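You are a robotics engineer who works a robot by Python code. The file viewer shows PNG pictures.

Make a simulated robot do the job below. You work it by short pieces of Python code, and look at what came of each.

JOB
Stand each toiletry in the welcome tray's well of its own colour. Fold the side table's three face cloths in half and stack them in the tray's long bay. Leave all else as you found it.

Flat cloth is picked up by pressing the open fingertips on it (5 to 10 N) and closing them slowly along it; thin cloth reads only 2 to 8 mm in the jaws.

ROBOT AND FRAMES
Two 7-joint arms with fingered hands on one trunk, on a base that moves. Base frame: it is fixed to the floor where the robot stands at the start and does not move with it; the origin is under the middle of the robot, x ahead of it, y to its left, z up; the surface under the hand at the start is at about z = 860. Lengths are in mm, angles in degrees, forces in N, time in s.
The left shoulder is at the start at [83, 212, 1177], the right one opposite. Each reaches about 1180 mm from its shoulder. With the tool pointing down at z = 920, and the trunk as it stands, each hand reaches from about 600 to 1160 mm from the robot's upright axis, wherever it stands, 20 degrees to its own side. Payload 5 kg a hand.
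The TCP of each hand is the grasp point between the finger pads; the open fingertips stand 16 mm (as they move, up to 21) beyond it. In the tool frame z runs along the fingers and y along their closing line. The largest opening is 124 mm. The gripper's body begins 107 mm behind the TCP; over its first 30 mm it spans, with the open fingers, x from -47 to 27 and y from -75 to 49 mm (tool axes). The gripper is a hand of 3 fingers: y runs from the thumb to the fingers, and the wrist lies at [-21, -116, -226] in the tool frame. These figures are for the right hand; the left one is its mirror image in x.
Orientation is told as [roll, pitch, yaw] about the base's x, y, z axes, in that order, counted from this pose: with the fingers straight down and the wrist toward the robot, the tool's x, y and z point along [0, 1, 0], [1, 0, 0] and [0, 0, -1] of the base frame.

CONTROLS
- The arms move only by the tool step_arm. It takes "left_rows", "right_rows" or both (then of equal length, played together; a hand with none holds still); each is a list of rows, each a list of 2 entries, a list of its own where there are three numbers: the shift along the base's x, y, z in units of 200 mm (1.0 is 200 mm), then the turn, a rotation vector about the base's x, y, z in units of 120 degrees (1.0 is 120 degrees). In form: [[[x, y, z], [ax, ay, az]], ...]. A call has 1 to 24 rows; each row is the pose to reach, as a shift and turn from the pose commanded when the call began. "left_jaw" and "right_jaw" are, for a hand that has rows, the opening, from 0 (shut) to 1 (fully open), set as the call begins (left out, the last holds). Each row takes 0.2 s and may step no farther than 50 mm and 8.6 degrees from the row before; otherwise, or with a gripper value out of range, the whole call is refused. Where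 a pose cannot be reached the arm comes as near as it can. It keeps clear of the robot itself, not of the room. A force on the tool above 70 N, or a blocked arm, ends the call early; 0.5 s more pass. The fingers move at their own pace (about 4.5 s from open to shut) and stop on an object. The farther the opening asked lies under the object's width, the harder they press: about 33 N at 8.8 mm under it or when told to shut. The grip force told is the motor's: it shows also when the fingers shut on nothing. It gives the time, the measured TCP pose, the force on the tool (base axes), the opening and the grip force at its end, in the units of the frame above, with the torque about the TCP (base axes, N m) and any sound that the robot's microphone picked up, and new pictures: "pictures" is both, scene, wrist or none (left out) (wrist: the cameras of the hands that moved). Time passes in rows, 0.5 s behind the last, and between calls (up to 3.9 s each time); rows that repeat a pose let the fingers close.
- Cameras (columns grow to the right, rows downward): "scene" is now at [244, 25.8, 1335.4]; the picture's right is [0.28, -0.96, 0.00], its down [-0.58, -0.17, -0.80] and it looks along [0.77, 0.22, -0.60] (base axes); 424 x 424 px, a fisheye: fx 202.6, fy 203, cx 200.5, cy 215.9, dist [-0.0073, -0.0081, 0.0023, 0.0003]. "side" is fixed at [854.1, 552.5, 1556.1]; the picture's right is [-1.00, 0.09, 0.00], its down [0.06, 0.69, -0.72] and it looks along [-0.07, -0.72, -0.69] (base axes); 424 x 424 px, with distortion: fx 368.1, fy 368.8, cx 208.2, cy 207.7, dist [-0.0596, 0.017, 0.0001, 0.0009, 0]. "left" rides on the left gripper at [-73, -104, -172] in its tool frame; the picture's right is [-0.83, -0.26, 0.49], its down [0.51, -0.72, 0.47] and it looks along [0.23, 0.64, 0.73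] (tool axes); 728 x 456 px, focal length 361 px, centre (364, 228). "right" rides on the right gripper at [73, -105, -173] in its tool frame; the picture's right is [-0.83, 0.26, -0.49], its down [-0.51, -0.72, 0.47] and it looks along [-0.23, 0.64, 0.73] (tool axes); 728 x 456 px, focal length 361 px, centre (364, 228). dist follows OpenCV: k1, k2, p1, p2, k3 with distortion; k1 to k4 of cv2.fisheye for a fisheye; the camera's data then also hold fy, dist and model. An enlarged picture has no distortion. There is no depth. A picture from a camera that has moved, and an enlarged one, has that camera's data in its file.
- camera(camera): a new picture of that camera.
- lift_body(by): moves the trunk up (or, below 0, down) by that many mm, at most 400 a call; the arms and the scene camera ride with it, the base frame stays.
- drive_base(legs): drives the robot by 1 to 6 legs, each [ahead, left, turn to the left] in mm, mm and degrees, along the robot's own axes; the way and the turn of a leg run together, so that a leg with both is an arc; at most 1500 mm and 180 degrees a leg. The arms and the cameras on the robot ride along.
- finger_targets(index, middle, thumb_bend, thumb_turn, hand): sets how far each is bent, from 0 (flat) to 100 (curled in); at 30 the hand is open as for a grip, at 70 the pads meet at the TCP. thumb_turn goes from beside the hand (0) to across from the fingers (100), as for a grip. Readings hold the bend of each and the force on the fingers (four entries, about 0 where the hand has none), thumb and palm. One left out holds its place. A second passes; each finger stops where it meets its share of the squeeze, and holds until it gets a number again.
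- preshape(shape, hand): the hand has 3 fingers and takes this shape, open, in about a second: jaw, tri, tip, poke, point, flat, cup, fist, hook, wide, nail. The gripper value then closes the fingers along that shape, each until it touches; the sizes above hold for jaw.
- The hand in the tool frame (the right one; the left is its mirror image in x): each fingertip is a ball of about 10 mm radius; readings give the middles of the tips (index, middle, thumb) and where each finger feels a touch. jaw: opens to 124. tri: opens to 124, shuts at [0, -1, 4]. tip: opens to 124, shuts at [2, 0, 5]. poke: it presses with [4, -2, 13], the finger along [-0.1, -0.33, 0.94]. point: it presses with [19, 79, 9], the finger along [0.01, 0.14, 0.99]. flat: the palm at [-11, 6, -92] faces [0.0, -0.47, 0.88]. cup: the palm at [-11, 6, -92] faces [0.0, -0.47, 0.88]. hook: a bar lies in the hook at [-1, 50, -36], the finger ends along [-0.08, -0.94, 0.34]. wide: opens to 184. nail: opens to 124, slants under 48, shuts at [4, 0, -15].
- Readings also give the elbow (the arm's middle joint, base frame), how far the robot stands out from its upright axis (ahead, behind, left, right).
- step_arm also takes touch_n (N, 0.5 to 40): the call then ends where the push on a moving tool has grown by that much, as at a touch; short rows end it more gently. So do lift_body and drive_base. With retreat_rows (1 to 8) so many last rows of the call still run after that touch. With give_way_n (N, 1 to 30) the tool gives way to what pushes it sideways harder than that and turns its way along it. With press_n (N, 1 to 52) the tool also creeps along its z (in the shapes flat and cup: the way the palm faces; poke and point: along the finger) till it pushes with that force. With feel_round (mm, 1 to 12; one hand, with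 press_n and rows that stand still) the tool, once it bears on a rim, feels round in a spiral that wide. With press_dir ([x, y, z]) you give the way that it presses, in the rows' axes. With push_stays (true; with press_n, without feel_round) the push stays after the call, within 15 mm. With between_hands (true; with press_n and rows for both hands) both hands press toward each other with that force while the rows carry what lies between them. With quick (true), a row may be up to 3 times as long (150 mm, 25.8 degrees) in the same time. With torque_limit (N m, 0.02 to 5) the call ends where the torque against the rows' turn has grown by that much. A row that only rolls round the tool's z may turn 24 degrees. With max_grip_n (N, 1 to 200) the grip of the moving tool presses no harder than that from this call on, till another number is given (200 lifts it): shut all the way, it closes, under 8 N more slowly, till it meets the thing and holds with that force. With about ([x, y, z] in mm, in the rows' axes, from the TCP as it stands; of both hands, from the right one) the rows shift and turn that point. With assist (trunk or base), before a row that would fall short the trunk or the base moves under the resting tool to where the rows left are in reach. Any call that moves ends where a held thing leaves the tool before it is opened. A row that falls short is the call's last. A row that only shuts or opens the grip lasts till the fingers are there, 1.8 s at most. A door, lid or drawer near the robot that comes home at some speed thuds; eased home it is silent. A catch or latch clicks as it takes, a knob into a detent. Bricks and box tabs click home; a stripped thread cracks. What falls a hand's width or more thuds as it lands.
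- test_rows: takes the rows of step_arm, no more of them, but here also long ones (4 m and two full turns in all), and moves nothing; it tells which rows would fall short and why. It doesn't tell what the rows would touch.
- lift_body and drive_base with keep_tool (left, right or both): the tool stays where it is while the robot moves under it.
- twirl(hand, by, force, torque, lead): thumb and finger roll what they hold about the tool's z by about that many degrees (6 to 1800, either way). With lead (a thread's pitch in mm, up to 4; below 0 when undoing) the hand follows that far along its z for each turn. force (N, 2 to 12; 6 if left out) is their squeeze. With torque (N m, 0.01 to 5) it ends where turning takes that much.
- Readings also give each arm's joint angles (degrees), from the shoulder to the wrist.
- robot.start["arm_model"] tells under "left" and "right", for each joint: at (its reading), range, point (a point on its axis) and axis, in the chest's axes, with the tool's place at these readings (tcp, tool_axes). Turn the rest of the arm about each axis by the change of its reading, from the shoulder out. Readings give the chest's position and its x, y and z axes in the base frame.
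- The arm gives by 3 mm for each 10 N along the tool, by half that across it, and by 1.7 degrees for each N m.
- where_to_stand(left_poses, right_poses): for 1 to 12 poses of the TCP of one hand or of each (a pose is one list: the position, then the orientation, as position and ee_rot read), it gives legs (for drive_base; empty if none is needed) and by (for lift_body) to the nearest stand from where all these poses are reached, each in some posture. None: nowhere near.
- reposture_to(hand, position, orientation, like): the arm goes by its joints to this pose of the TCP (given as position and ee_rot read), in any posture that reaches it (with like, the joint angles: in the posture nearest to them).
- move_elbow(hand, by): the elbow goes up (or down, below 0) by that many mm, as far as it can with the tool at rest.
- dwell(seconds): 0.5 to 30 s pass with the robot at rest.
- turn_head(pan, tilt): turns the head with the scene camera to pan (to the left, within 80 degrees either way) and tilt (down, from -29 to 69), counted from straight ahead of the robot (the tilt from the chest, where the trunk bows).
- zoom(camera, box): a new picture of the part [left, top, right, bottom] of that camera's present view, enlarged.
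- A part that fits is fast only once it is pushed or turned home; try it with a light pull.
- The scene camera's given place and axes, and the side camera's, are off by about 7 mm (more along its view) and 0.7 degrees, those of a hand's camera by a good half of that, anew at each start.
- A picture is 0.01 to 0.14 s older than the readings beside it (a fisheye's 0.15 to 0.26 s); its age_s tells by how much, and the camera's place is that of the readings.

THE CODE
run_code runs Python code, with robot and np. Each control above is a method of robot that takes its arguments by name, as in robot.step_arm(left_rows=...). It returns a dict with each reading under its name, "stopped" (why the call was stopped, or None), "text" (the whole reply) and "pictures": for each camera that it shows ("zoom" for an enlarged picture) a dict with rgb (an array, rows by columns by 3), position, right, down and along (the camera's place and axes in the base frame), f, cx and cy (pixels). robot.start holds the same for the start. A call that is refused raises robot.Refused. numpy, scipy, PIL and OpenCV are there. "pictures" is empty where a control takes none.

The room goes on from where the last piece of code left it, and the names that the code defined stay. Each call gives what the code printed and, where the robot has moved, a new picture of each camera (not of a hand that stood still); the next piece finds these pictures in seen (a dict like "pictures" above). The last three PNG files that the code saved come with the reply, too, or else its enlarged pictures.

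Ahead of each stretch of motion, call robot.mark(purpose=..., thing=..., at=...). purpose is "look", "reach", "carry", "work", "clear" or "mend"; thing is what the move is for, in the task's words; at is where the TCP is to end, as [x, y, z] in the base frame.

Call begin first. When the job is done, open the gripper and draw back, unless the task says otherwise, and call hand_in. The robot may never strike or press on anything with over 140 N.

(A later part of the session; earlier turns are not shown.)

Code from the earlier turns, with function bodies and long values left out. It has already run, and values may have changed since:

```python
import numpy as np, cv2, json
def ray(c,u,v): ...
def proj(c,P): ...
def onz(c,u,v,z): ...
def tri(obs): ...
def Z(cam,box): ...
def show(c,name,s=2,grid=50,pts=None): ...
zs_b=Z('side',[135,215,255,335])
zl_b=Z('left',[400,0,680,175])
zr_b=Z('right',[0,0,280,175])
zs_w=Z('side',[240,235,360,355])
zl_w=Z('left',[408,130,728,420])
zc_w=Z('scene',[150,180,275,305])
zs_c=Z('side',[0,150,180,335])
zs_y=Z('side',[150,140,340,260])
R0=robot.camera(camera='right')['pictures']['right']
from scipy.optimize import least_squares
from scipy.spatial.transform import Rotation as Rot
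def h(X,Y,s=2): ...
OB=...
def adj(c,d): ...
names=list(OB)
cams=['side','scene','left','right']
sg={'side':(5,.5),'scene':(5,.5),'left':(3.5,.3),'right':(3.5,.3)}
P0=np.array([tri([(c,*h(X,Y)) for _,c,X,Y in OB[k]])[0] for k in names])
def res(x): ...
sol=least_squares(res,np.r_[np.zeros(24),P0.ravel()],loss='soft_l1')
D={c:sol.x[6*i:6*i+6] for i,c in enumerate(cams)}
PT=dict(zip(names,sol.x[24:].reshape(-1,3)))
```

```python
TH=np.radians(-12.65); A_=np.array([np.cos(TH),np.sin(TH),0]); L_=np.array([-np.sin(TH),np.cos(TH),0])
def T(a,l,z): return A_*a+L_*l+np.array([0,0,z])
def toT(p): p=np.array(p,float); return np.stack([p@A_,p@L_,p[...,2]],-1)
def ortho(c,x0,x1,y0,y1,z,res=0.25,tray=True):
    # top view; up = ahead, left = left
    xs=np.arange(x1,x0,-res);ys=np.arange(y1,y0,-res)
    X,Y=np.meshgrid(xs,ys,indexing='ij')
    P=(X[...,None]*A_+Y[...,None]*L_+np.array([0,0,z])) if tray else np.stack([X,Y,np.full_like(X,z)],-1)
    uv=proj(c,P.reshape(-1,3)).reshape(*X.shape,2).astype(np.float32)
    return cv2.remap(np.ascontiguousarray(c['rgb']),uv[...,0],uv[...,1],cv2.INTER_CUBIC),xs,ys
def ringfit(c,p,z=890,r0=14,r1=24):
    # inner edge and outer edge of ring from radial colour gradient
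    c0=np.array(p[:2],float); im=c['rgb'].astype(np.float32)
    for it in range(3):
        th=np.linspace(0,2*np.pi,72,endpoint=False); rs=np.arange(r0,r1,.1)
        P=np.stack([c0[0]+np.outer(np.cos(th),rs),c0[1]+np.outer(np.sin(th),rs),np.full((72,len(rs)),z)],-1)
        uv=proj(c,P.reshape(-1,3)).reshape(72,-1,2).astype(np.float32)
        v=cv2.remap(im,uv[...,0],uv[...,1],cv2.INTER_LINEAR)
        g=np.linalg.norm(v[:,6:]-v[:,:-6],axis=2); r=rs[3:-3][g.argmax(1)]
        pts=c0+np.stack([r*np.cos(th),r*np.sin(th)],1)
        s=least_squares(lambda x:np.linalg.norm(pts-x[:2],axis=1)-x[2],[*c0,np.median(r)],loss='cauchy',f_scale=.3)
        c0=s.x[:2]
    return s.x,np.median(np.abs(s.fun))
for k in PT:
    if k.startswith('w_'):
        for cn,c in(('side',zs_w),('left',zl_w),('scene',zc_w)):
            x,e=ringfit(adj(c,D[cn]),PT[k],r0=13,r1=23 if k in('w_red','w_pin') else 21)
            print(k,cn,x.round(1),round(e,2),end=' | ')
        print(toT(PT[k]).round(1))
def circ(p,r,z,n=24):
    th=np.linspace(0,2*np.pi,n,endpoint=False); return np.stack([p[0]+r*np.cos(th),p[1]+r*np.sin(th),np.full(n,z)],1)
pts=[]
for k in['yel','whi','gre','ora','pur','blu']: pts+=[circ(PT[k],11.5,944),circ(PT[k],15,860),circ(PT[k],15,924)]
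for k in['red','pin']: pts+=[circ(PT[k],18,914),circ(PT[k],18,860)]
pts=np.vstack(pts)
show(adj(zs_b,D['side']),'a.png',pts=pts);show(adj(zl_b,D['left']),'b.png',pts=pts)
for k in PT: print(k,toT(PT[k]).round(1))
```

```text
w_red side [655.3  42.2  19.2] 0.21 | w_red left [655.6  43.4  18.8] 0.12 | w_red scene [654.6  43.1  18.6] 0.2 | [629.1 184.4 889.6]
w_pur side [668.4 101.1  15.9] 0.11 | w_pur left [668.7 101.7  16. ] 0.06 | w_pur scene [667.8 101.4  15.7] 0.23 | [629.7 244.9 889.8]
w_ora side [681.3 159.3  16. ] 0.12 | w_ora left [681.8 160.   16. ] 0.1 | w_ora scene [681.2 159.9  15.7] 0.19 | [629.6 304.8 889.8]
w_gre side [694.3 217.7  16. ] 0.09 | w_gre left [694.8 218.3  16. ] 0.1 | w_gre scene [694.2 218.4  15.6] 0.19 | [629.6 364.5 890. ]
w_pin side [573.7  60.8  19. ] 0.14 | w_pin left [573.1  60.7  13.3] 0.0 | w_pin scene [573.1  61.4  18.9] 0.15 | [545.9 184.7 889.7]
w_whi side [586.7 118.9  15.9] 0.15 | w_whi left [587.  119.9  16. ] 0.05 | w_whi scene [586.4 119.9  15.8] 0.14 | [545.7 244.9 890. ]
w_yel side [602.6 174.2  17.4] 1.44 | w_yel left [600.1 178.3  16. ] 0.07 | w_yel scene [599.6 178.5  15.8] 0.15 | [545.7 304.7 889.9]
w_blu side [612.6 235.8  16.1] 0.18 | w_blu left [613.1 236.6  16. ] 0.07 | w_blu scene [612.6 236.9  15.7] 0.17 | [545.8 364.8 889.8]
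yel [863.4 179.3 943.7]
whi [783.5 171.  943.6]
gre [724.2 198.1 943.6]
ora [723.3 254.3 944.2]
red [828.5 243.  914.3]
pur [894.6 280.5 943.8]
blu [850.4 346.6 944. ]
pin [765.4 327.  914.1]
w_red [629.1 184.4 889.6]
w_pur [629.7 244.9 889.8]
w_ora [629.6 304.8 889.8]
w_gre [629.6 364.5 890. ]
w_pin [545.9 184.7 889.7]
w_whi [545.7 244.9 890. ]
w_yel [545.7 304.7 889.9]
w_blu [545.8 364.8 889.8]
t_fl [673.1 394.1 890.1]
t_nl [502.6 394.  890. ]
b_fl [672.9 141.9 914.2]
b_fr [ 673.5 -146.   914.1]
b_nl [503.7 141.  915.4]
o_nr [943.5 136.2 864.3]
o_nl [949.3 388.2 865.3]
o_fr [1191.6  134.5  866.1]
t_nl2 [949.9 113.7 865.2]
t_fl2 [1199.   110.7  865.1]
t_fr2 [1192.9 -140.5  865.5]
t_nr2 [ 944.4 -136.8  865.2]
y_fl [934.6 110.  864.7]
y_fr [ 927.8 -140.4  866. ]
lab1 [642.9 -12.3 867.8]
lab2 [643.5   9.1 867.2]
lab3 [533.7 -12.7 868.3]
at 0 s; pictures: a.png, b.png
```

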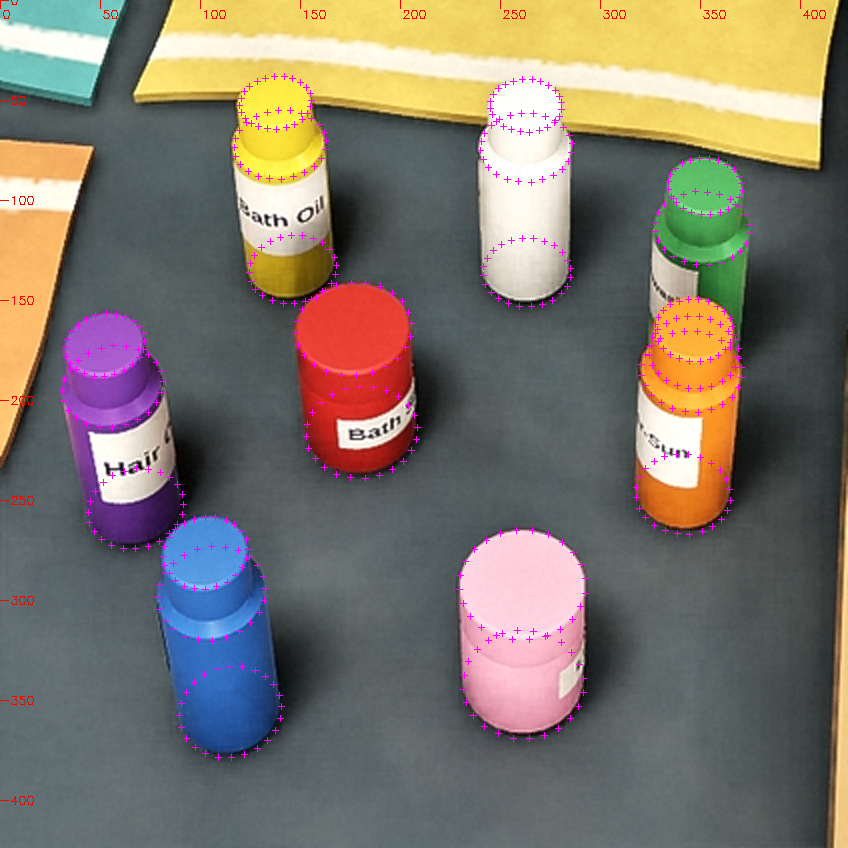

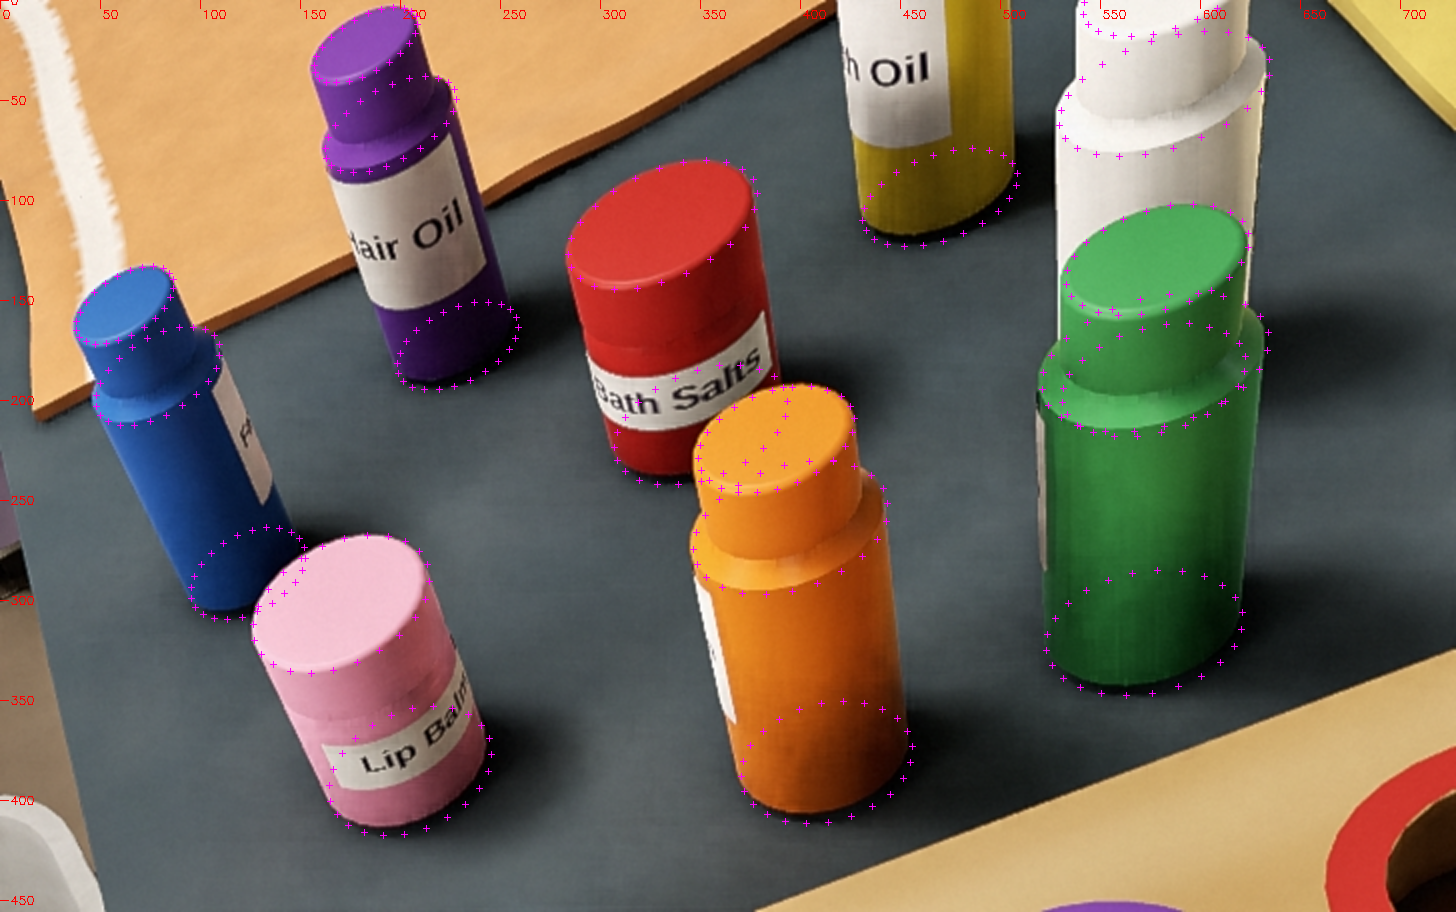

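```python
R00=np.array([[0,1,0],[1,0,0],[0,0,-1.]]).T
def ER(e): return Rot.from_euler('xyz',e,degrees=True)
def toolR(e): return ER(e).as_matrix()@R00
ST={'r':robot.start}
CMD={s:(np.array(robot.start[s+'_position'],float),ER(robot.start[s+'_ee_rot'])) for s in('left','right')}
def mkrows(s,poses):
    p0,r0=CMD[s]
    return [[list(map(float,(np.array(p)-p0)/200)),list(map(float,np.degrees((r*r0.inv()).as_rotvec())/120))] for p,r in poses]
WELL={k[2:]:T(a,l,890) for k,(a,l) in {'w_red':(629.9,184.8),'w_pur':(629.9,244.9),'w_ora':(629.9,304.9),'w_gre':(629.9,364.9),'w_pin':(546.1,184.9),'w_whi':(546.1,244.9),'w_yel':(546.1,304.9),'w_blu':(546.1,364.9)}.items()}
for k in WELL:
    for yaw in(-12.65,15):
        ps=[(np.r_[PT[k][:2],980],ER([0,0,yaw])),(np.r_[PT[k][:2],905],ER([0,0,yaw])),(np.r_[WELL[k][:2],1000],ER([0,0,yaw])),(np.r_[WELL[k][:2],910],ER([0,0,yaw]))]
        r=robot.test_rows(left_rows=mkrows('left',ps))
        print(k,yaw,r['text'][:400])
print(r.keys())
```

```text
red -12.65 every row is in reach
left fingertips at the last pose, as now bent (base frame): [[722.0, 18.0, 906.0], [728.0, 43.0, 905.0], [585.0, 58.0, 908.0]]
red 15 every row is in reach
left fingertips at the last pose, as now bent (base frame): [[726.0, 52.0, 906.0], [719.0, 76.0, 905.0], [585.0, 24.0, 908.0]]
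pur -12.65 every row is in reach
left fingertips at the last pose, as now bent (base frame): [[735.0, 77.0, 906.0], [741.0, 101.0, 905.0], [598.0, 117.0, 908.0]]
pur 15 every row is in reach
left fingertips at the last pose, as now bent (base frame): [[739.0, 111.0, 906.0], [733.0, 135.0, 905.0], [599.0, 82.0, 908.0]]
ora -12.65 every row is in reach
left fingertips at the last pose, as now bent (base frame): [[749.0, 135.0, 906.0], [754.0, 160.0, 905.0], [611.0, 175.0, 908.0]]
ora 15 every row is in reach
left fingertips at the last pose, as now bent (base frame): [[752.0, 169.0, 906.0], [746.0, 193.0, 905.0], [612.0, 141.0, 908.0]]
gre -12.65 every row is in reach
left fingertips at the last pose, as now bent (base frame): [[762.0, 194.0, 906.0], [767.0, 218.0, 905.0], [624.0, 234.0, 908.0]]
gre 15 every row is in reach
left fingertips at the last pose, as now bent (base frame): [[765.0, 228.0, 906.0], [759.0, 252.0, 905.0], [625.0, 199.0, 908.0]]
pin -12.65 every row is in reach
left fingertips at the last pose, as now bent (base frame): [[641.0, 37.0, 906.0], [646.0, 61.0, 905.0], [503.0, 77.0, 908.0]]
pin 15 every row is in reach
left fingertips at the last pose, as now bent (base frame): [[644.0, 71.0, 906.0], [638.0, 95.0, 905.0], [504.0, 42.0, 908.0]]
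whi -12.65 every row is in reach
left fingertips at the last pose, as now bent (base frame): [[654.0, 95.0, 906.0], [659.0, 120.0, 905.0], [516.0, 135.0, 908.0]]
whi 15 every row is in reach
left fingertips at the last pose, as now bent (base frame): [[657.0, 129.0, 906.0], [651.0, 153.0, 905.0], [517.0, 101.0, 908.0]]
yel -12.65 every row is in reach
left fingertips at the last pose, as now bent (base frame): [[667.0, 154.0, 906.0], [672.0, 178.0, 905.0], [529.0, 194.0, 908.0]]
yel 15 every row is in reach
left fingertips at the last pose, as now bent (base frame): [[670.0, 188.0, 906.0], [664.0, 212.0, 905.0], [530.0, 159.0, 908.0]]
blu -12.65 every row is in reach
left fingertips at the last pose, as now bent (base frame): [[680.0, 212.0, 906.0], [686.0, 237.0, 905.0], [542.0, 252.0, 908.0]]
blu 15 every row is in reach
left fingertips at the last pose, as now bent (base frame): [[684.0, 246.0, 906.0], [677.0, 270.0, 905.0], [543.0, 218.0, 908.0]]
dict_keys(['stopped', 'text', 'every row is in reach', 'left fingertips at the last pose, as now bent (base frame)', 'pictures'])
at 0 s; pictures: scene, side
```

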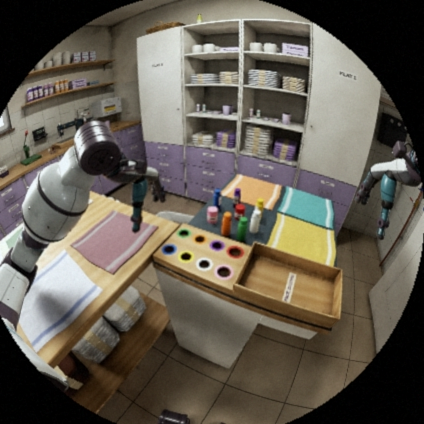

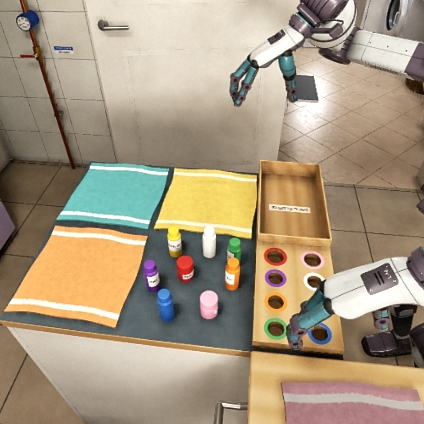

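```python
from scipy.spatial.transform import Slerp
def curve(p0,r0,wps,rad=35):
    P=[np.array(p0,float)]+[np.array(w[0],float) for w in wps]
    Rs=[r0]+[(w[1] if isinstance(w[1],Rot) else ER(w[1])) for w in wps]
    V=[np.r_[p,np.degrees((r*r0.inv()).as_rotvec())*5] for p,r in zip(P,Rs)]  # 1 deg ~ 5 mm
    out=[V[0]]
    for i in range(1,len(V)-1):
        a,b,c=V[i-1],V[i],V[i+1]; la,lc=np.linalg.norm(b-a),np.linalg.norm(c-b)
        if la<1e-6 or lc<1e-6: continue
        ra=wps[i-1][2] if len(wps[i-1])>2 else rad
        s=b+(a-b)*min(ra/la,.5 if i>1 else .9); e=b+(c-b)*min(ra/lc,.5 if i<len(V)-2 else .9)
        for t in np.linspace(0,1,15): out.append((1-t)**2*s+2*t*(1-t)*b+t*t*e)
    out.append(V[-1]); out=np.array(out)
    d=np.r_[0,np.cumsum(np.maximum(np.linalg.norm(np.diff(out[:,:3],axis=0),axis=1),np.linalg.norm(np.diff(out[:,3:],axis=0),axis=1))+1e-9)]
    def f(u):
        v=np.array([np.interp(u*d[-1],d,out[:,j]) for j in range(6)])
        return v[:3],Rot.from_rotvec(np.radians(v[3:]/5))*r0
    return f,d[-1]
def prof(L,v,n=None):
    if n is None: n=int(min(24,max(2,np.ceil(L/v)+2)))
    w=np.ones(n); 
    if n>=5: w[0]=.4;w[1]=.8;w[-2]=.65;w[-1]=.25
    elif n>=3: w[0]=.7;w[-1]=.5
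    return np.cumsum(w)/w.sum()
def rep(r,sides):
    print('t',r['t'],'stopped',r['stopped'])
    for s in sides:
        print(s,r[s+'_position'],r[s+'_ee_rot'],'F',r[s+'_contact_force'],'open',r[s+'_opening'],'grip',r[s+'_grip_force'],'ff',r[s+'_finger forces'],'err',(np.array(r[s+'_position'])-CMD[s][0]).round(1))
def sync(r,sides=('left','right')):
    for s in sides: CMD[s]=(np.array(r[s+'_position'],float),ER(r[s+'_ee_rot']))
def plan(left=None,right=None,v=38,n=None,hold=0,pre=0,rad=35):
    cs={s:curve(*CMD[s],w,rad) for s,w in(('left',left),('right',right)) if w is not None}
    us=prof(max(c[1] for c in cs.values()),v,n); us=np.r_[np.zeros(pre),us,np.ones(hold)]
    return {s:[c[0](u) for u in us] for s,c in cs.items()}
def play(ps,lj=None,rj=None,**kw):
    for s in ps: kw[s+'_rows']=mkrows(s,ps[s])
    if lj is not None: kw['left_jaw']=lj/124
    if rj is not None: kw['right_jaw']=rj/124
    r=robot.step_arm(**kw); ST['r']=r
    if r['stopped'] or 'press_n' in kw: sync(r,list(ps))
    else:
        for s in ps: CMD[s]=ps[s][-1]
    rep(r,list(ps)); return r
def go(left=None,right=None,v=38,n=None,hold=0,pre=0,rad=35,**kw):
    return play(plan(left,right,v,n,hold,pre,rad),**kw)
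GOFF=np.array([3.3,1.2,0])   # where a round thing sits in the left hand
def tcp_for(p,yaw,z): 
    q=np.r_[p[:2],z]-toolR([0,0,yaw])@GOFF; return q
YW=-12.65
pg=tcp_for(PT['ora'],YW,912)
robot.mark(purpose='reach',thing='orange toiletry',at=list(pg))
r=go(left=[(np.r_[pg[:2],975]+[-20,30,20],[0,0,YW]),(np.r_[pg[:2],975],[0,0,YW])],n=12,lj=52)
print(r['text'])
```

```text
t 2.9 stopped None
left [758.6, 87.9, 976.1] [0.2, -0.1, -12.6] F [-0.1, 0.1, 0.1] open 51.8 grip 0.0 ff [0.0, 0.1, 0.0, 0.0, 0.0, 0.0] err [-1.   1.2  1.1]
t: 2.9
left_position: [758.6, 87.9, 976.1]
left_ee_rot: [0.2, -0.1, -12.6]
left_contact_force: [-0.1, 0.1, 0.1]
left_moment: [-0.02, 0.0, 0.0]
left_opening: 51.8
left_grip_force: 0.0
left_shape: jaw
left_bend: [53.0, 53.0, 53.0, 100.0]
left_finger forces: [0.0, 0.1, 0.0, 0.0, 0.0, 0.0]
left_fingertips: [[-8.4, 36.1, 4.7], [14.8, 36.0, 5.3], [-0.6, -37.3, 4.1]]
left_joint angles: [86.1, 31.1, -41.0, 112.1, 41.4, -97.6, 37.9]
left_elbow: [442.8, 439.9, 956.9]
right_position: [629.5, -282.4, 1113.1]
right_ee_rot: [0.0, -0.5, 0.3]
right_contact_force: [-0.1, 0.1, -0.1]
right_moment: [-0.01, -0.01, -0.02]
right_opening: 123.7
right_grip_force: 0.1
right_shape: jaw
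right_bend: [30.0, 30.0, 30.0, 97.0]
right_finger forces: [0.0, 0.0, 0.0, 0.0, 0.0, 0.0]
right_fingertips: [[8.9, 72.0, 3.4], [-15.4, 72.1, 4.8], [0.6, -71.9, 1.7]]
right_joint angles: [100.0, 64.1, -41.4, 128.2, -111.7, 97.7, -128.0]
right_elbow: [307.9, -630.9, 1120.1]
left joints allow a turn about the tool's z of: [210.0, -140.0]
the left forearm leant on something, up to 25 N
trunk travel left (down, up): [-372.0, 192.0]
robot x, y, heading: [-0.5, -0.9, -0.2]
stands out: [850.0, 280.0, 530.0, 720.0]
chest position: [64.3, 0.4, 1189.1]
chest axes: [[0.8547, 0.0005, -0.5192], [-0.0006, 1.0, 0.0], [0.5192, 0.0004, 0.8547]]
head pan, tilt: [16.0, 37.1]
at 3 s; pictures: scene, left, side
```

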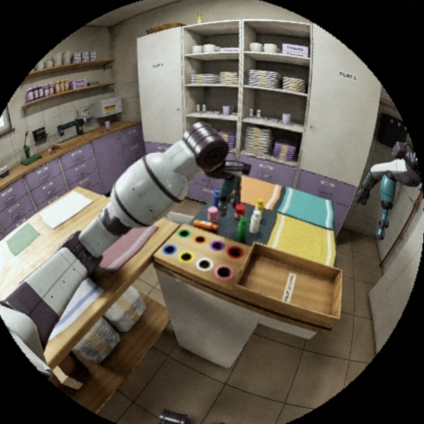

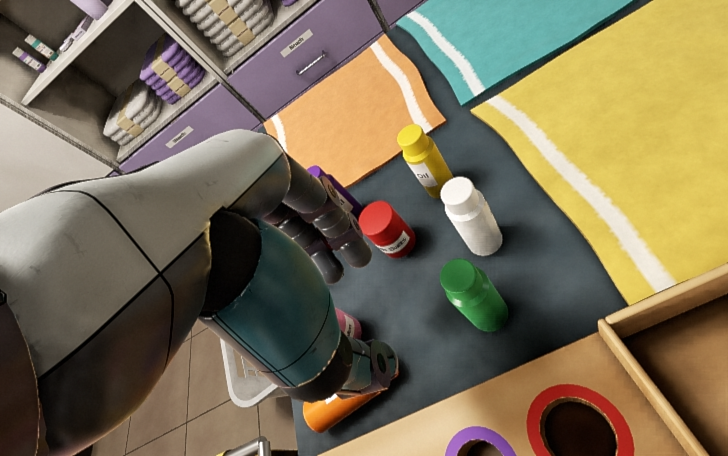

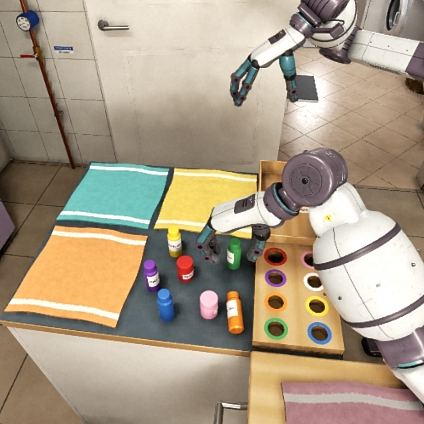

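```python
print('wood corner',tri([(adj(zl_w,D['left']),*h(487,314)),(adj(zs_w,D['side']),*h(78,814))]))
print('pink cloth corner',tri([(adj(zl_w,D['left']),*h(350,489)),(adj(zc_w,D['scene']),*h(77,299))]))
z1=Z('side',[170,225,290,345]); z2=Z('scene',[0,120,260,380]); z3=Z('side',[244,244,424,424])
show(z1,'a.png');show(z2,'b.png');show(z3,'c.png')
```

```text
wood corner (array([747.93211332, 252.94096086, 876.60488707]), [0.7662905573419068, 0.7662905573420417])
pink cloth corner (array([706.08286361, 317.52990084, 888.02573051]), [0.3559620532238538, 0.35596205322382674])
at 3 s; pictures: a.png, b.png, c.png
```

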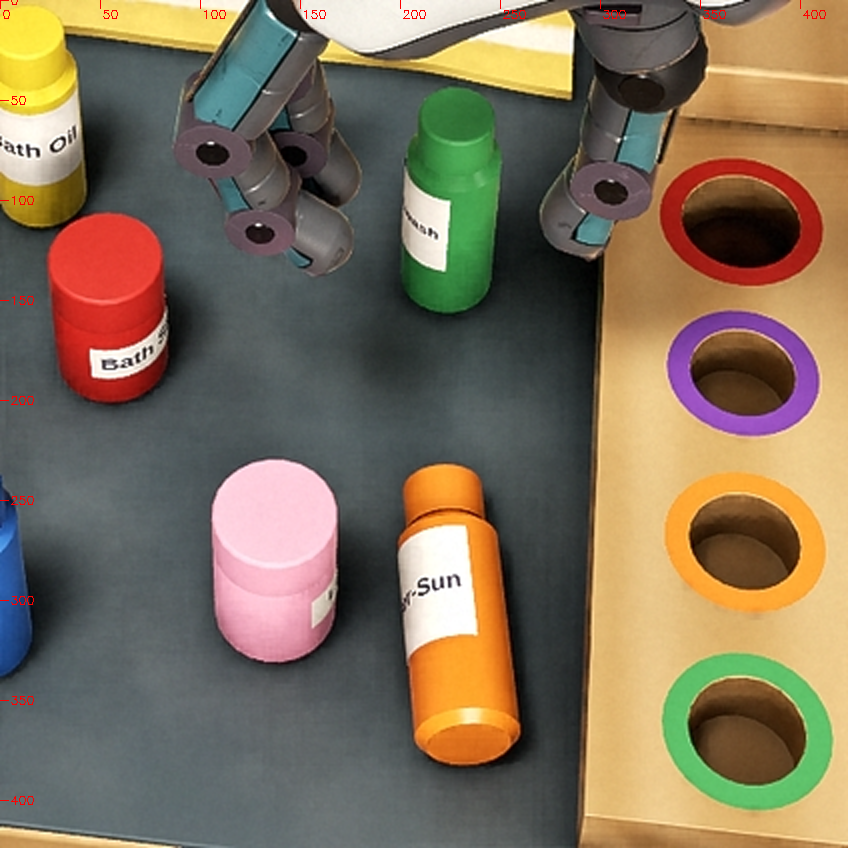

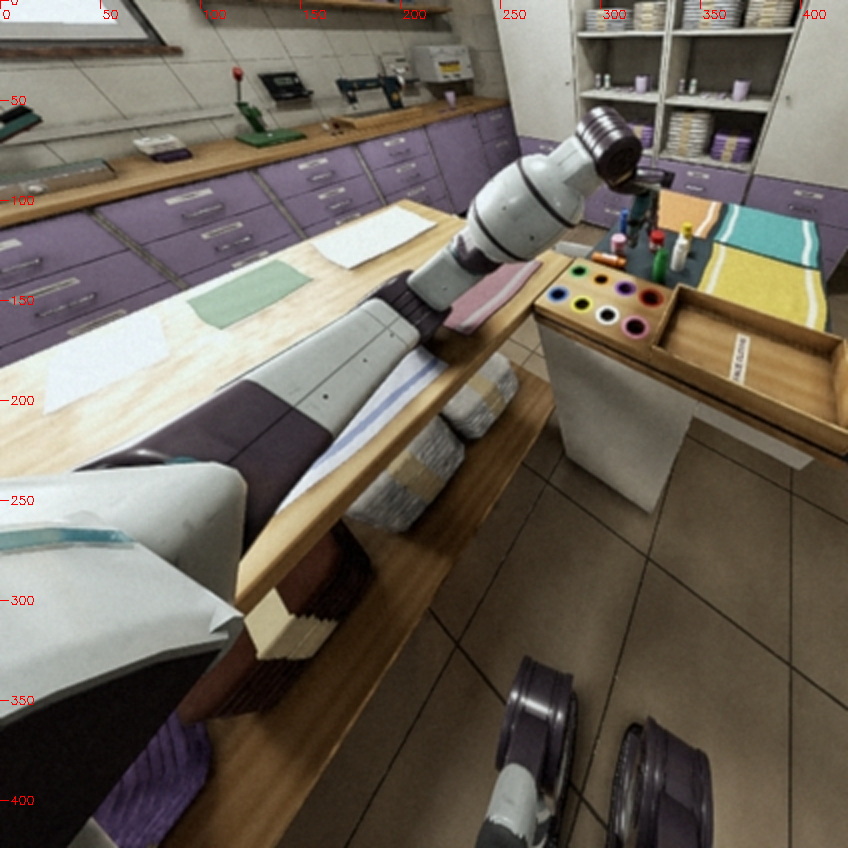

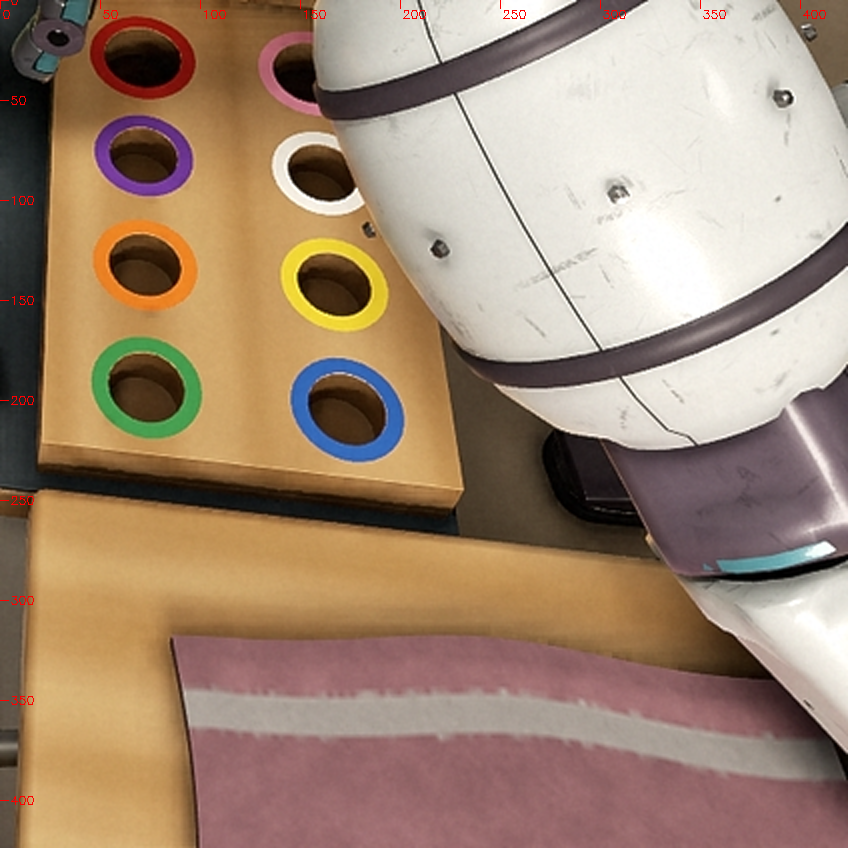

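```python
def tips(r,s):
    return np.array(r[s+'_position'])+np.array(r[s+'_fingertips'])@toolR(r[s+'_ee_rot']).T
r=ST['r']; tp=tips(r,'left'); print(tp.round(1))
z4=Z('scene',[185,165,275,255])
def ballpts(c,p,rad=10,n=16):
    d=p-c['position'];d/=np.linalg.norm(d);a=np.cross(d,[0,0,1]);a/=np.linalg.norm(a);b=np.cross(d,a)
    th=np.linspace(0,2*np.pi,n,endpoint=False);return p+rad*(np.outer(np.cos(th),a)+np.outer(np.sin(th),b))
c=adj(z1,D['side']);show(c,'a.png',pts=np.vstack([ballpts(c,p) for p in tp]+[circ(PT['gre'],11.5,944),circ(PT['pin'],17.5,914),circ(WELL['ora'],16,890)]))
c=adj(z4,D['scene']);show(c,'b.png',pts=np.vstack([ballpts(c,p) for p in tp]+[circ(PT['gre'],11.5,944),circ(PT['pin'],17.5,914),circ(WELL['ora'],16,890)]))
L1=robot.camera(camera='left')['pictures']['left']
show(L1,'c.png',pts=np.vstack([ballpts(L1,p) for p in tp]+[circ(PT['gre'],11.5,944),circ(PT['red'],17.5,914),circ(PT['whi'],11.5,944),circ(WELL['red'],19,890)]))
print(z4['position'],z4['along'])
```

```text
[[792.   71.8 971.4]
 [797.   94.5 970.9]
 [722.1  95.5 971.9]]
[ 241.9   26.2 1336.9] [ 0.7675  0.2203 -0.602 ]
at 3 s; pictures: a.png, b.png, c.png
```

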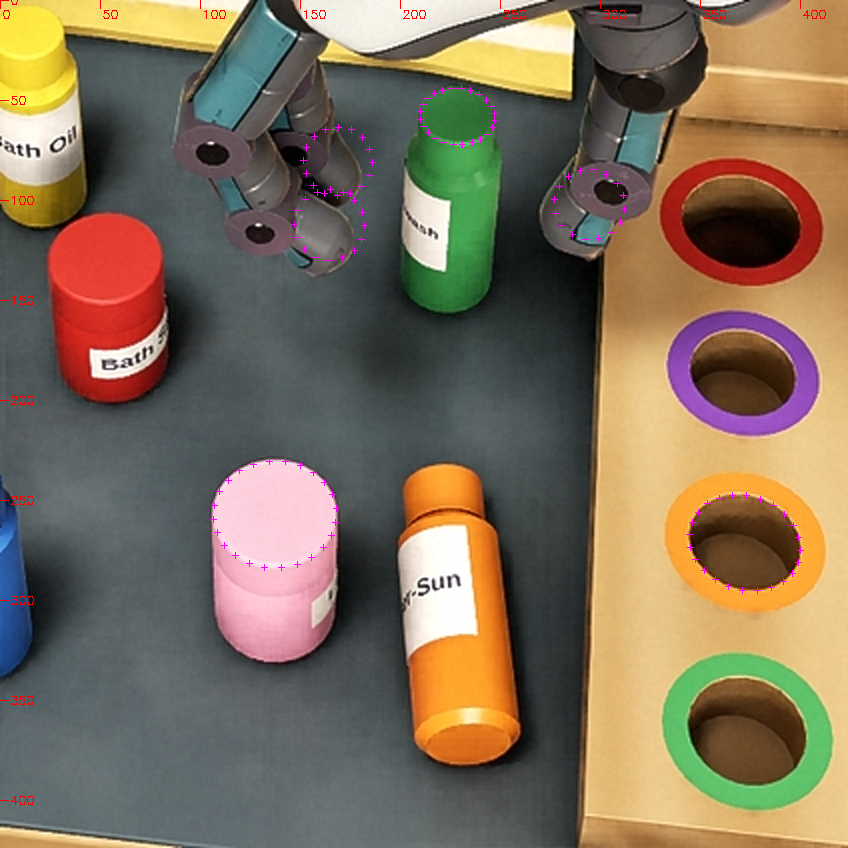

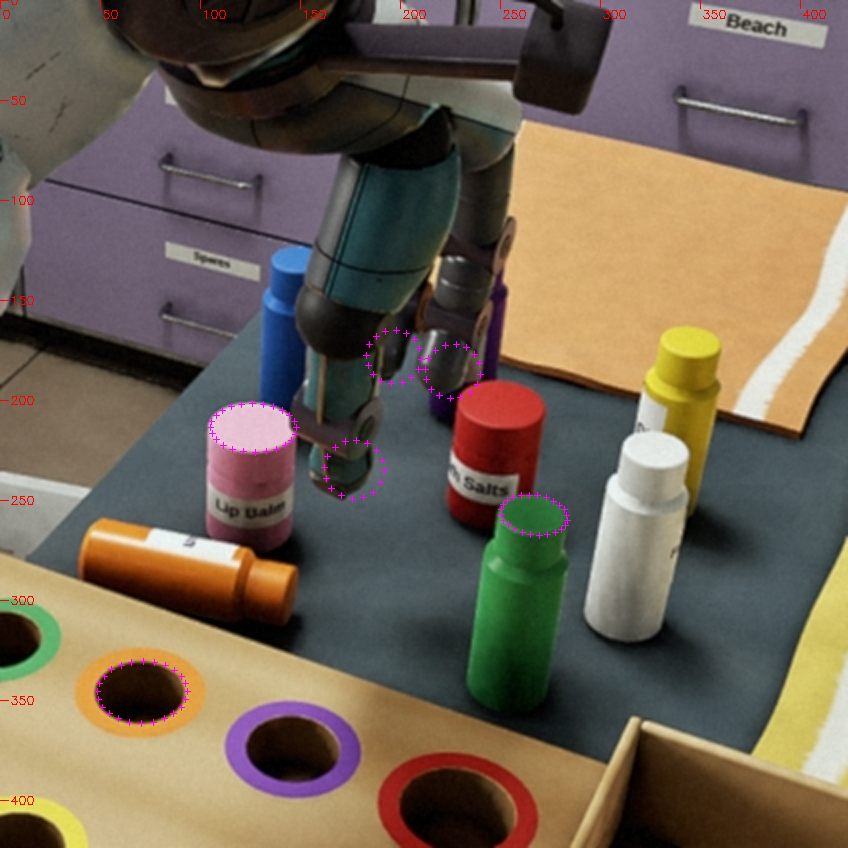

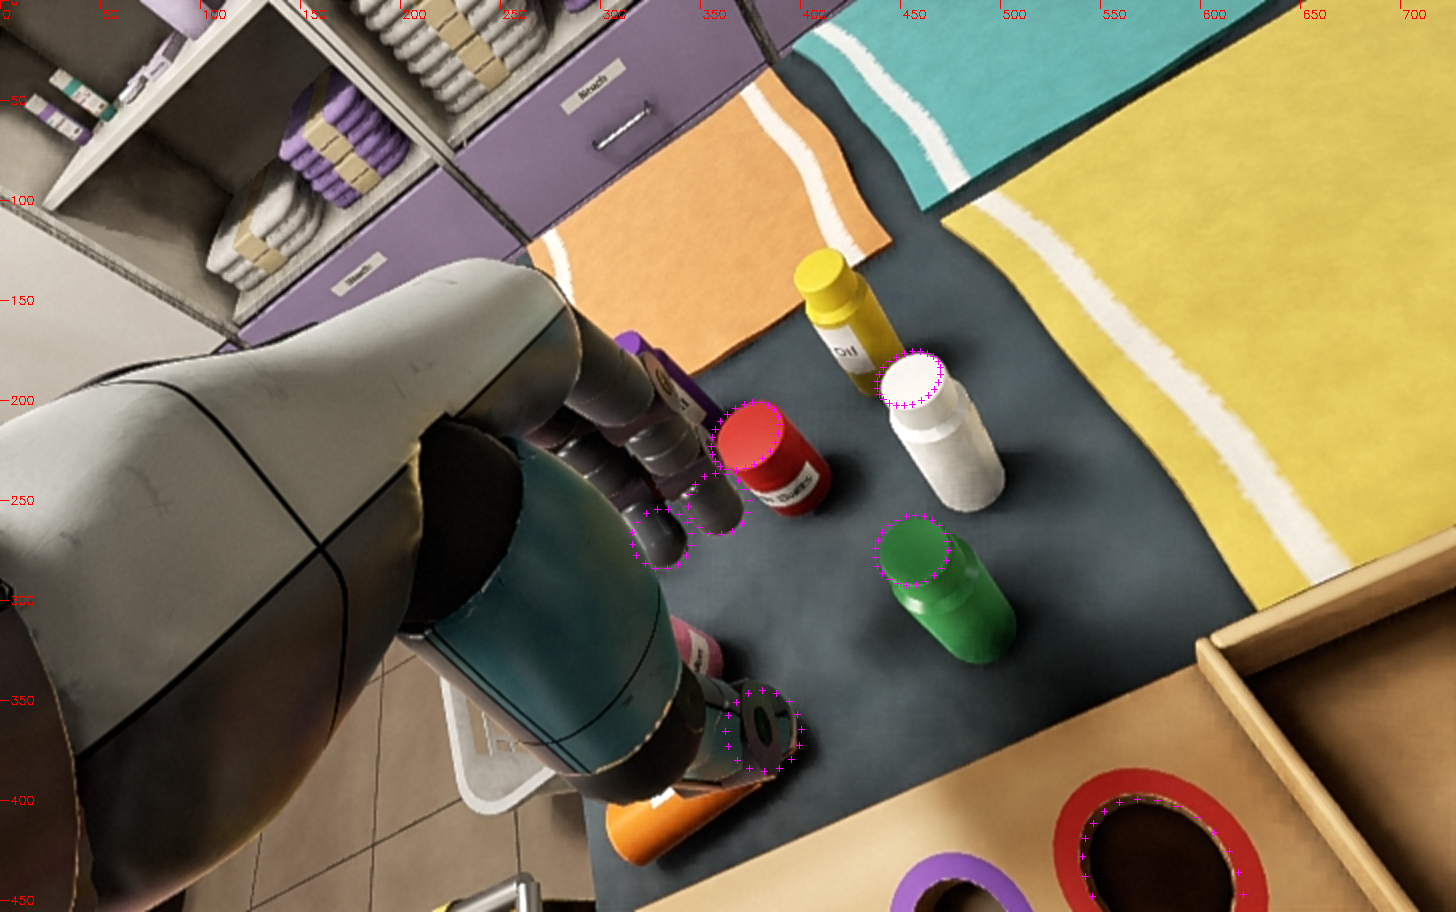

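```python
AM=robot.start['arm_model']
def fk(s,q,r=None,chest=None):
    m=AM[s]; R=np.eye(3); t=np.zeros(3); J=[]
    for i in range(7):
        p=R@np.array(m['point'][i])+t; a=R@np.array(m['axis'][i]); a/=np.linalg.norm(a); J.append(p)
        Q=Rot.from_rotvec(a*np.radians(q[i]-m['at'][i])).as_matrix()
        R=Q@R; t=Q@(t-p)+p
    tcp=R@np.array(m['tcp'])+t; Rt=R@np.array(m['tool_axes']).T
    if chest is None:
        r=r or ST['r']; chest=(np.array(r['chest position']),np.array(r['chest axes']).T)
    cp,C=chest
    return C@tcp+cp,C@Rt,np.array(J)@C.T+cp
r=ST['r']; p,Rt,J=fk('left',r['left_joint angles']); print(p,Rt.round(3),J.round(0),r['left_elbow'])
def ik(s,p,Rm,q0,ez=None,chest=None):
    lo,hi=np.array(AM[s]['range']).T
    def f(q):
        a,b,J=fk(s,q,chest=chest)
        e=np.r_[a-p,np.degrees(Rot.from_matrix(b@Rm.T).as_rotvec())*3,(q-q0)*0.002]
        return np.r_[e,(J[3,2]-ez)*0.05] if ez is not None else e
    o=least_squares(f,np.clip(q0,lo+2.01,hi-2.01),bounds=(lo+2,hi-2))
    a,b,J=fk(s,o.x,chest=chest)
    return o.x,np.linalg.norm(o.fun[:6]),J[3]
q0=np.array(r['left_joint angles'])
for nm,p,e in[('now',r['left_position'],[0,0,YW]),('pink grasp',[818,151,900],[0,0,YW]),('pink well',[573,61,905],[0,0,YW]),('blue well',[612,236,915],[0,0,YW]),('yel',[882,-14,910],[0,0,YW]),('pur',[934,78,910],[0,0,YW]),('ora grasp',T(718,325,882),[35,0,YW]),('ora put',T(630,305,915),[-55,0,YW])]:
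    for ez in(1000,1080,1160):
        q,err,el=ik('left',np.array(p,float),toolR(e),q0,ez); print(nm,ez,q.round(0),round(err,1),el.round(0))
```

```text
[758.74902939  87.659293   976.29451971] [[ 0.219  0.976  0.003]
 [ 0.976 -0.219  0.002]
 [ 0.003  0.003 -1.   ]] [[  81.  128. 1179.]
 [  81.  212. 1179.]
 [ 182.  286. 1108.]
 [ 442.  439.  958.]
 [ 531.  348. 1029.]
 [ 650.  133. 1202.]
 [ 682.  126. 1158.]] [442.8, 439.9, 956.9]
now 1000 [ 92.  36. -49. 112.  46. -93.  43.] 0.0 [ 444.  470. 1000.]
now 1080 [104.  42. -65. 112.  53. -83.  51.] 0.0 [ 446.  508. 1080.]
now 1160 [118.  45. -83. 112.  59. -74.  57.] 0.0 [ 445.  525. 1160.]
pink grasp 1000 [ 90.  41. -54. 103.  47. -78.  37.] 0.0 [ 417.  505. 1000.]
pink grasp 1080 [104.  46. -73. 103.  54. -69.  45.] 0.0 [ 424.  533. 1080.]
pink grasp 1160 [118.  47. -93. 103.  59. -60.  52.] 0.0 [ 431.  540. 1160.]
pink well 1000 [ 89.  45. -63. 138.  42. -95.  66.] 0.0 [ 398.  525. 1000.]
pink well 1080 [104.  48. -79. 138.  45. -87.  74.] 0.0 [ 413.  544. 1080.]
pink well 1160 [119.  49. -95. 138.  47. -79.  81.] 0.0 [ 424.  547. 1160.]
blue well 1000 [ 69.  61. -35. 134.  51. -83.  43.] 0.0 [ 256.  622. 1000.]
blue well 1080 [ 87.  69. -57. 134.  54. -74.  50.] 0.0 [ 259.  647. 1080.]
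blue well 1160 [115.  72. -89. 134.  55. -65.  57.] 0.0 [ 265.  655. 1160.]
yel 1000 [ 96.  21. -57.  87.  40. -81.  39.] 0.0 [ 503.  356. 1000.]
yel 1080 [107.  26. -75.  87.  50. -73.  48.] 0.0 [ 516.  389. 1080.]
yel 1160 [119.  27. -92.  87.  58. -63.  56.] 0.0 [ 524.  397. 1160.]
pur 1000 [ 95.  24. -51.  80.  42. -78.  28.] 0.0 [ 492.  383. 1000.]
pur 1080 [107.  30. -72.  80.  54. -68.  37.] 0.0 [ 502.  421. 1080.]
pur 1160 [119.  31. -91.  80.  64. -58.  44.] 0.0 [ 507.  432. 1160.]
ora grasp 1000 [  93.   36.  -68.  111.   20. -100.   34.] 0.0 [ 445.  469. 1000.]
ora grasp 1080 [106.  39. -84. 111.  29. -95.  44.] 0.0 [ 463.  485. 1080.]
ora grasp 1160 [ 120.   38. -100.  111.   36.  -90.   54.] 0.0 [ 477.  482. 1160.]
ora put 1000 [ 68.  63. -43. 112. 100. -39.  31.] 0.0 [ 246.  626. 1000.]
ora put 1080 [ 90.  69. -71. 112. 112. -27.  25.] 0.0 [ 263.  645. 1080.]
ora put 1160 [ 119.   69. -106.  112.  134.  -18.    9.] 0.0 [ 285.  646. 1160.]
at 3 s; pictures: none, as the robot has not moved
```

```python
robot.mark(purpose='mend',thing='left elbow off the wooden table',at=list(CMD['left'][0]))
r=robot.move_elbow(hand='left',by=140); ST['r']=r; print(r['text'])
z1=Z('side',[200,275,270,345]); c=adj(z1,D['side'])
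def cyl(p0,p1,rad,n=20):
    p0=np.array(p0,float);p1=np.array(p1,float);d=p1-p0;d/=np.linalg.norm(d);a=np.cross(d,[0.3,0.2,1]);a/=np.linalg.norm(a);b=np.cross(d,a)
    th=np.linspace(0,2*np.pi,n,endpoint=False);o=rad*(np.outer(np.cos(th),a)+np.outer(np.sin(th),b));return np.vstack([p0+o,p1+o])
zo=Z('side',[170,225,290,345]); c0=adj(zo,D['side'])
pb=onz(c0,*h(468,742),876); pc=onz(c0,*h(443,486),876); print(pb,pc,toT(pb),toT(pc),np.linalg.norm(pb-pc))
u=(pc-pb)/np.linalg.norm(pc-pb)
show(c,'a.png',pts=np.vstack([cyl(pb+3*u,pb+63*u,14.5),cyl(pb+67*u,pb+82*u,11.5)]))
```

```text
t: 4.4
left_position: [759.2, 87.0, 975.4]
left_ee_rot: [0.1, 0.0, -12.7]
left_contact_force: [0.0, -0.1, 0.1]
left_moment: [0.02, 0.0, 0.0]
left_opening: 51.8
left_grip_force: 0.1
left_shape: jaw
left_bend: [53.0, 53.0, 53.0, 100.0]
left_finger forces: [0.1, 0.0, 0.0, 0.1, 0.0, 0.0]
left_fingertips: [[-8.4, 36.1, 4.7], [14.8, 36.0, 5.3], [-0.6, -37.3, 4.1]]
left_joint angles: [108.0, 43.2, -70.3, 112.2, 55.1, -80.8, 52.9]
left_elbow: [447.7, 514.0, 1103.0]
right_position: [630.7, -283.1, 1112.6]
right_ee_rot: [0.0, -0.5, 0.3]
right_contact_force: [-0.1, 0.0, -0.1]
right_moment: [0.01, -0.02, 0.0]
right_opening: 123.7
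right_grip_force: 0.0
right_shape: jaw
right_bend: [30.0, 30.0, 30.0, 97.0]
right_finger forces: [0.0, 0.0, 0.0, 0.0, 0.1, 0.0]
right_fingertips: [[8.9, 72.0, 3.4], [-15.4, 72.1, 4.8], [0.6, -71.9, 1.7]]
right_joint angles: [100.1, 64.1, -41.3, 128.1, -111.6, 97.8, -128.0]
right_elbow: [307.9, -632.0, 1119.1]
the left forearm leant on something, up to 26 N
trunk travel left (down, up): [-372.0, 192.0]
robot x, y, heading: [-0.4, -1.1, -0.2]
stands out: [850.0, 280.0, 600.0, 720.0]
chest position: [65.9, -0.1, 1187.9]
chest axes: [[0.8535, 0.0001, -0.5211], [0.0, 1.0, 0.0001], [0.5211, -0.0001, 0.8535]]
head pan, tilt: [16.0, 37.1]
[769.43673132 206.34684993 876.        ] [764.39444726 123.07371899 876.        ] [705.57055451 369.84063945 876.        ] [718.88704991 287.48464444 876.        ] 83.42564932253816
at 4 s; pictures: scene, side, a.png
```

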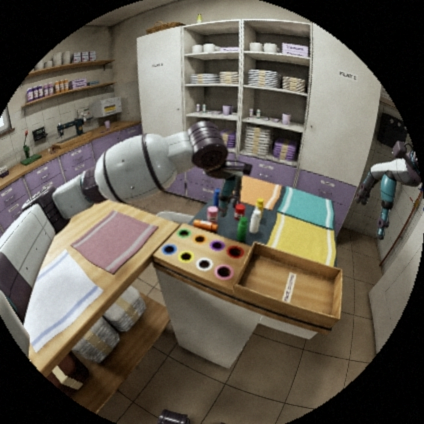

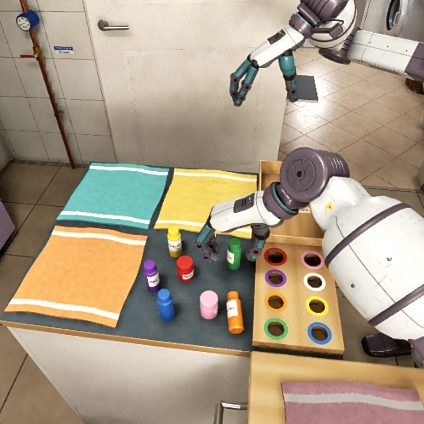

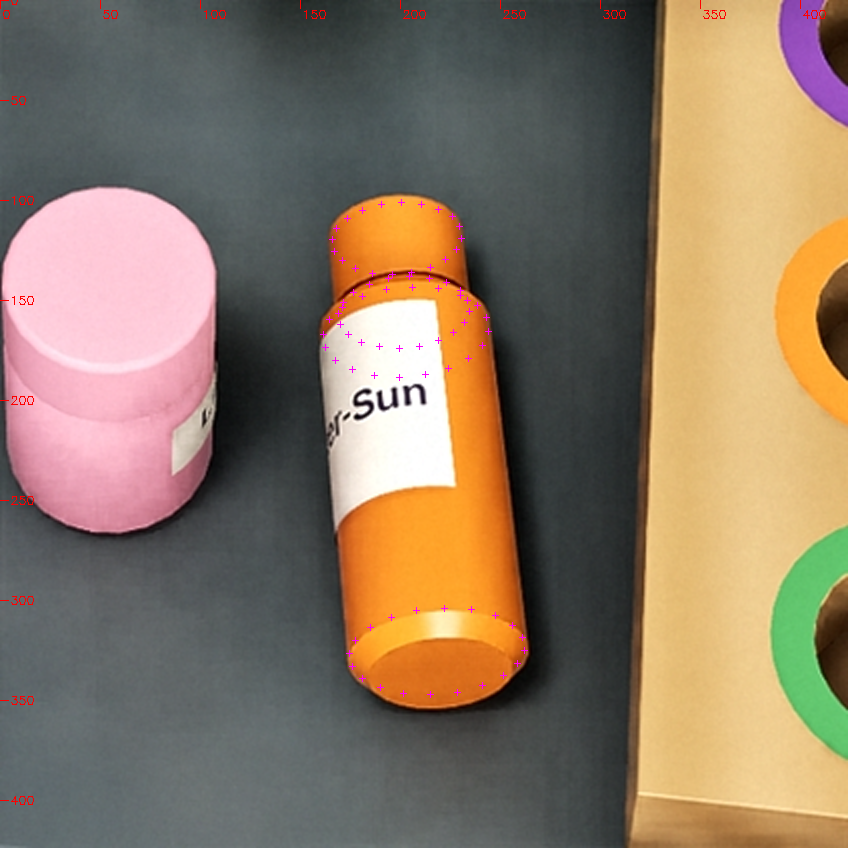

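```python
_rep=rep
def rep(r,sides):
    _rep(r,sides)
    print('  elbows',r['left_elbow'],r['right_elbow'],'q',[r[s+'_joint angles'] for s in sides])
    known=('t:','left_','right_','trunk travel','robot x','stands out','chest','head pan','left joints allow','right joints allow')
    for ln in r['text'].split('\n'):
        if ln and not ln.startswith(known): print('  !!',ln)
OFF=np.array([4.,4.,0.])   # true minus told, left hand
pg=tcp_for(PT['pin'],25,906)-OFF
robot.mark(purpose='reach',thing='pink toiletry',at=list(pg))
r=go(left=[(np.r_[pg[:2],975],[0,0,25]),(np.r_[pg[:2],945],[0,0,25])],lj=54,v=32)
def check(r,s,center,half=45,extra=None,names=('a.png','b.png','c.png'),off=None):
    tp=tips(r,s)+(OFF if off is None else off); out=[]
    for cn,nm in zip(('side','scene',s),names):
        c0=robot.camera(camera=cn)['pictures'][cn]; dd=D[cn] if cn in('side','scene') else np.zeros(6)
        u,v=proj(adj(c0,dd),center)[0]; hf=half*c0['f']/np.linalg.norm(np.array(center)-c0['position']); H,W=c0['rgb'].shape[:2]
        hf=max(hf,H/12); hx=hf*W/H
        u=np.clip(u,hx,W-hx);v=np.clip(v,hf,H-hf)
        z=adj(Z(cn,[int(u-hx),int(v-hf),int(u+hx),int(v+hf)]),dd)
        if cn==s: z['position']=z['position']+(OFF if off is None else off)
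        pts=np.vstack([ballpts(z,p) for p in tp]+(extra or []))
        show(z,nm,pts=pts,s=2 if cn!=s else 1.5); out.append(z)
    return out
zz=check(r,'left',np.r_[PT['pin'][:2],925],70,[circ(PT['pin'],17.5,914),circ(PT['red'],17.5,914),circ(PT['gre'],11.5,944)])
```

```text
t 6.5 stopped None
left [814.8, 144.3, 944.4] [-0.1, -0.2, 25.0] F [0.0, 0.0, 0.4] open 53.4 grip 0.0 ff [0.1, 0.1, 0.0, 0.0, 0.0, 0.0] err [ 0.   0.3 -0.6]
  elbows [469.0, 484.9, 1092.9] [308.1, -631.1, 1118.1] q [[107.6, 38.8, -72.7, 103.8, 44.0, -97.0, 81.6]]
at 7 s; pictures: scene, left, side, a.png, b.png, c.png
```

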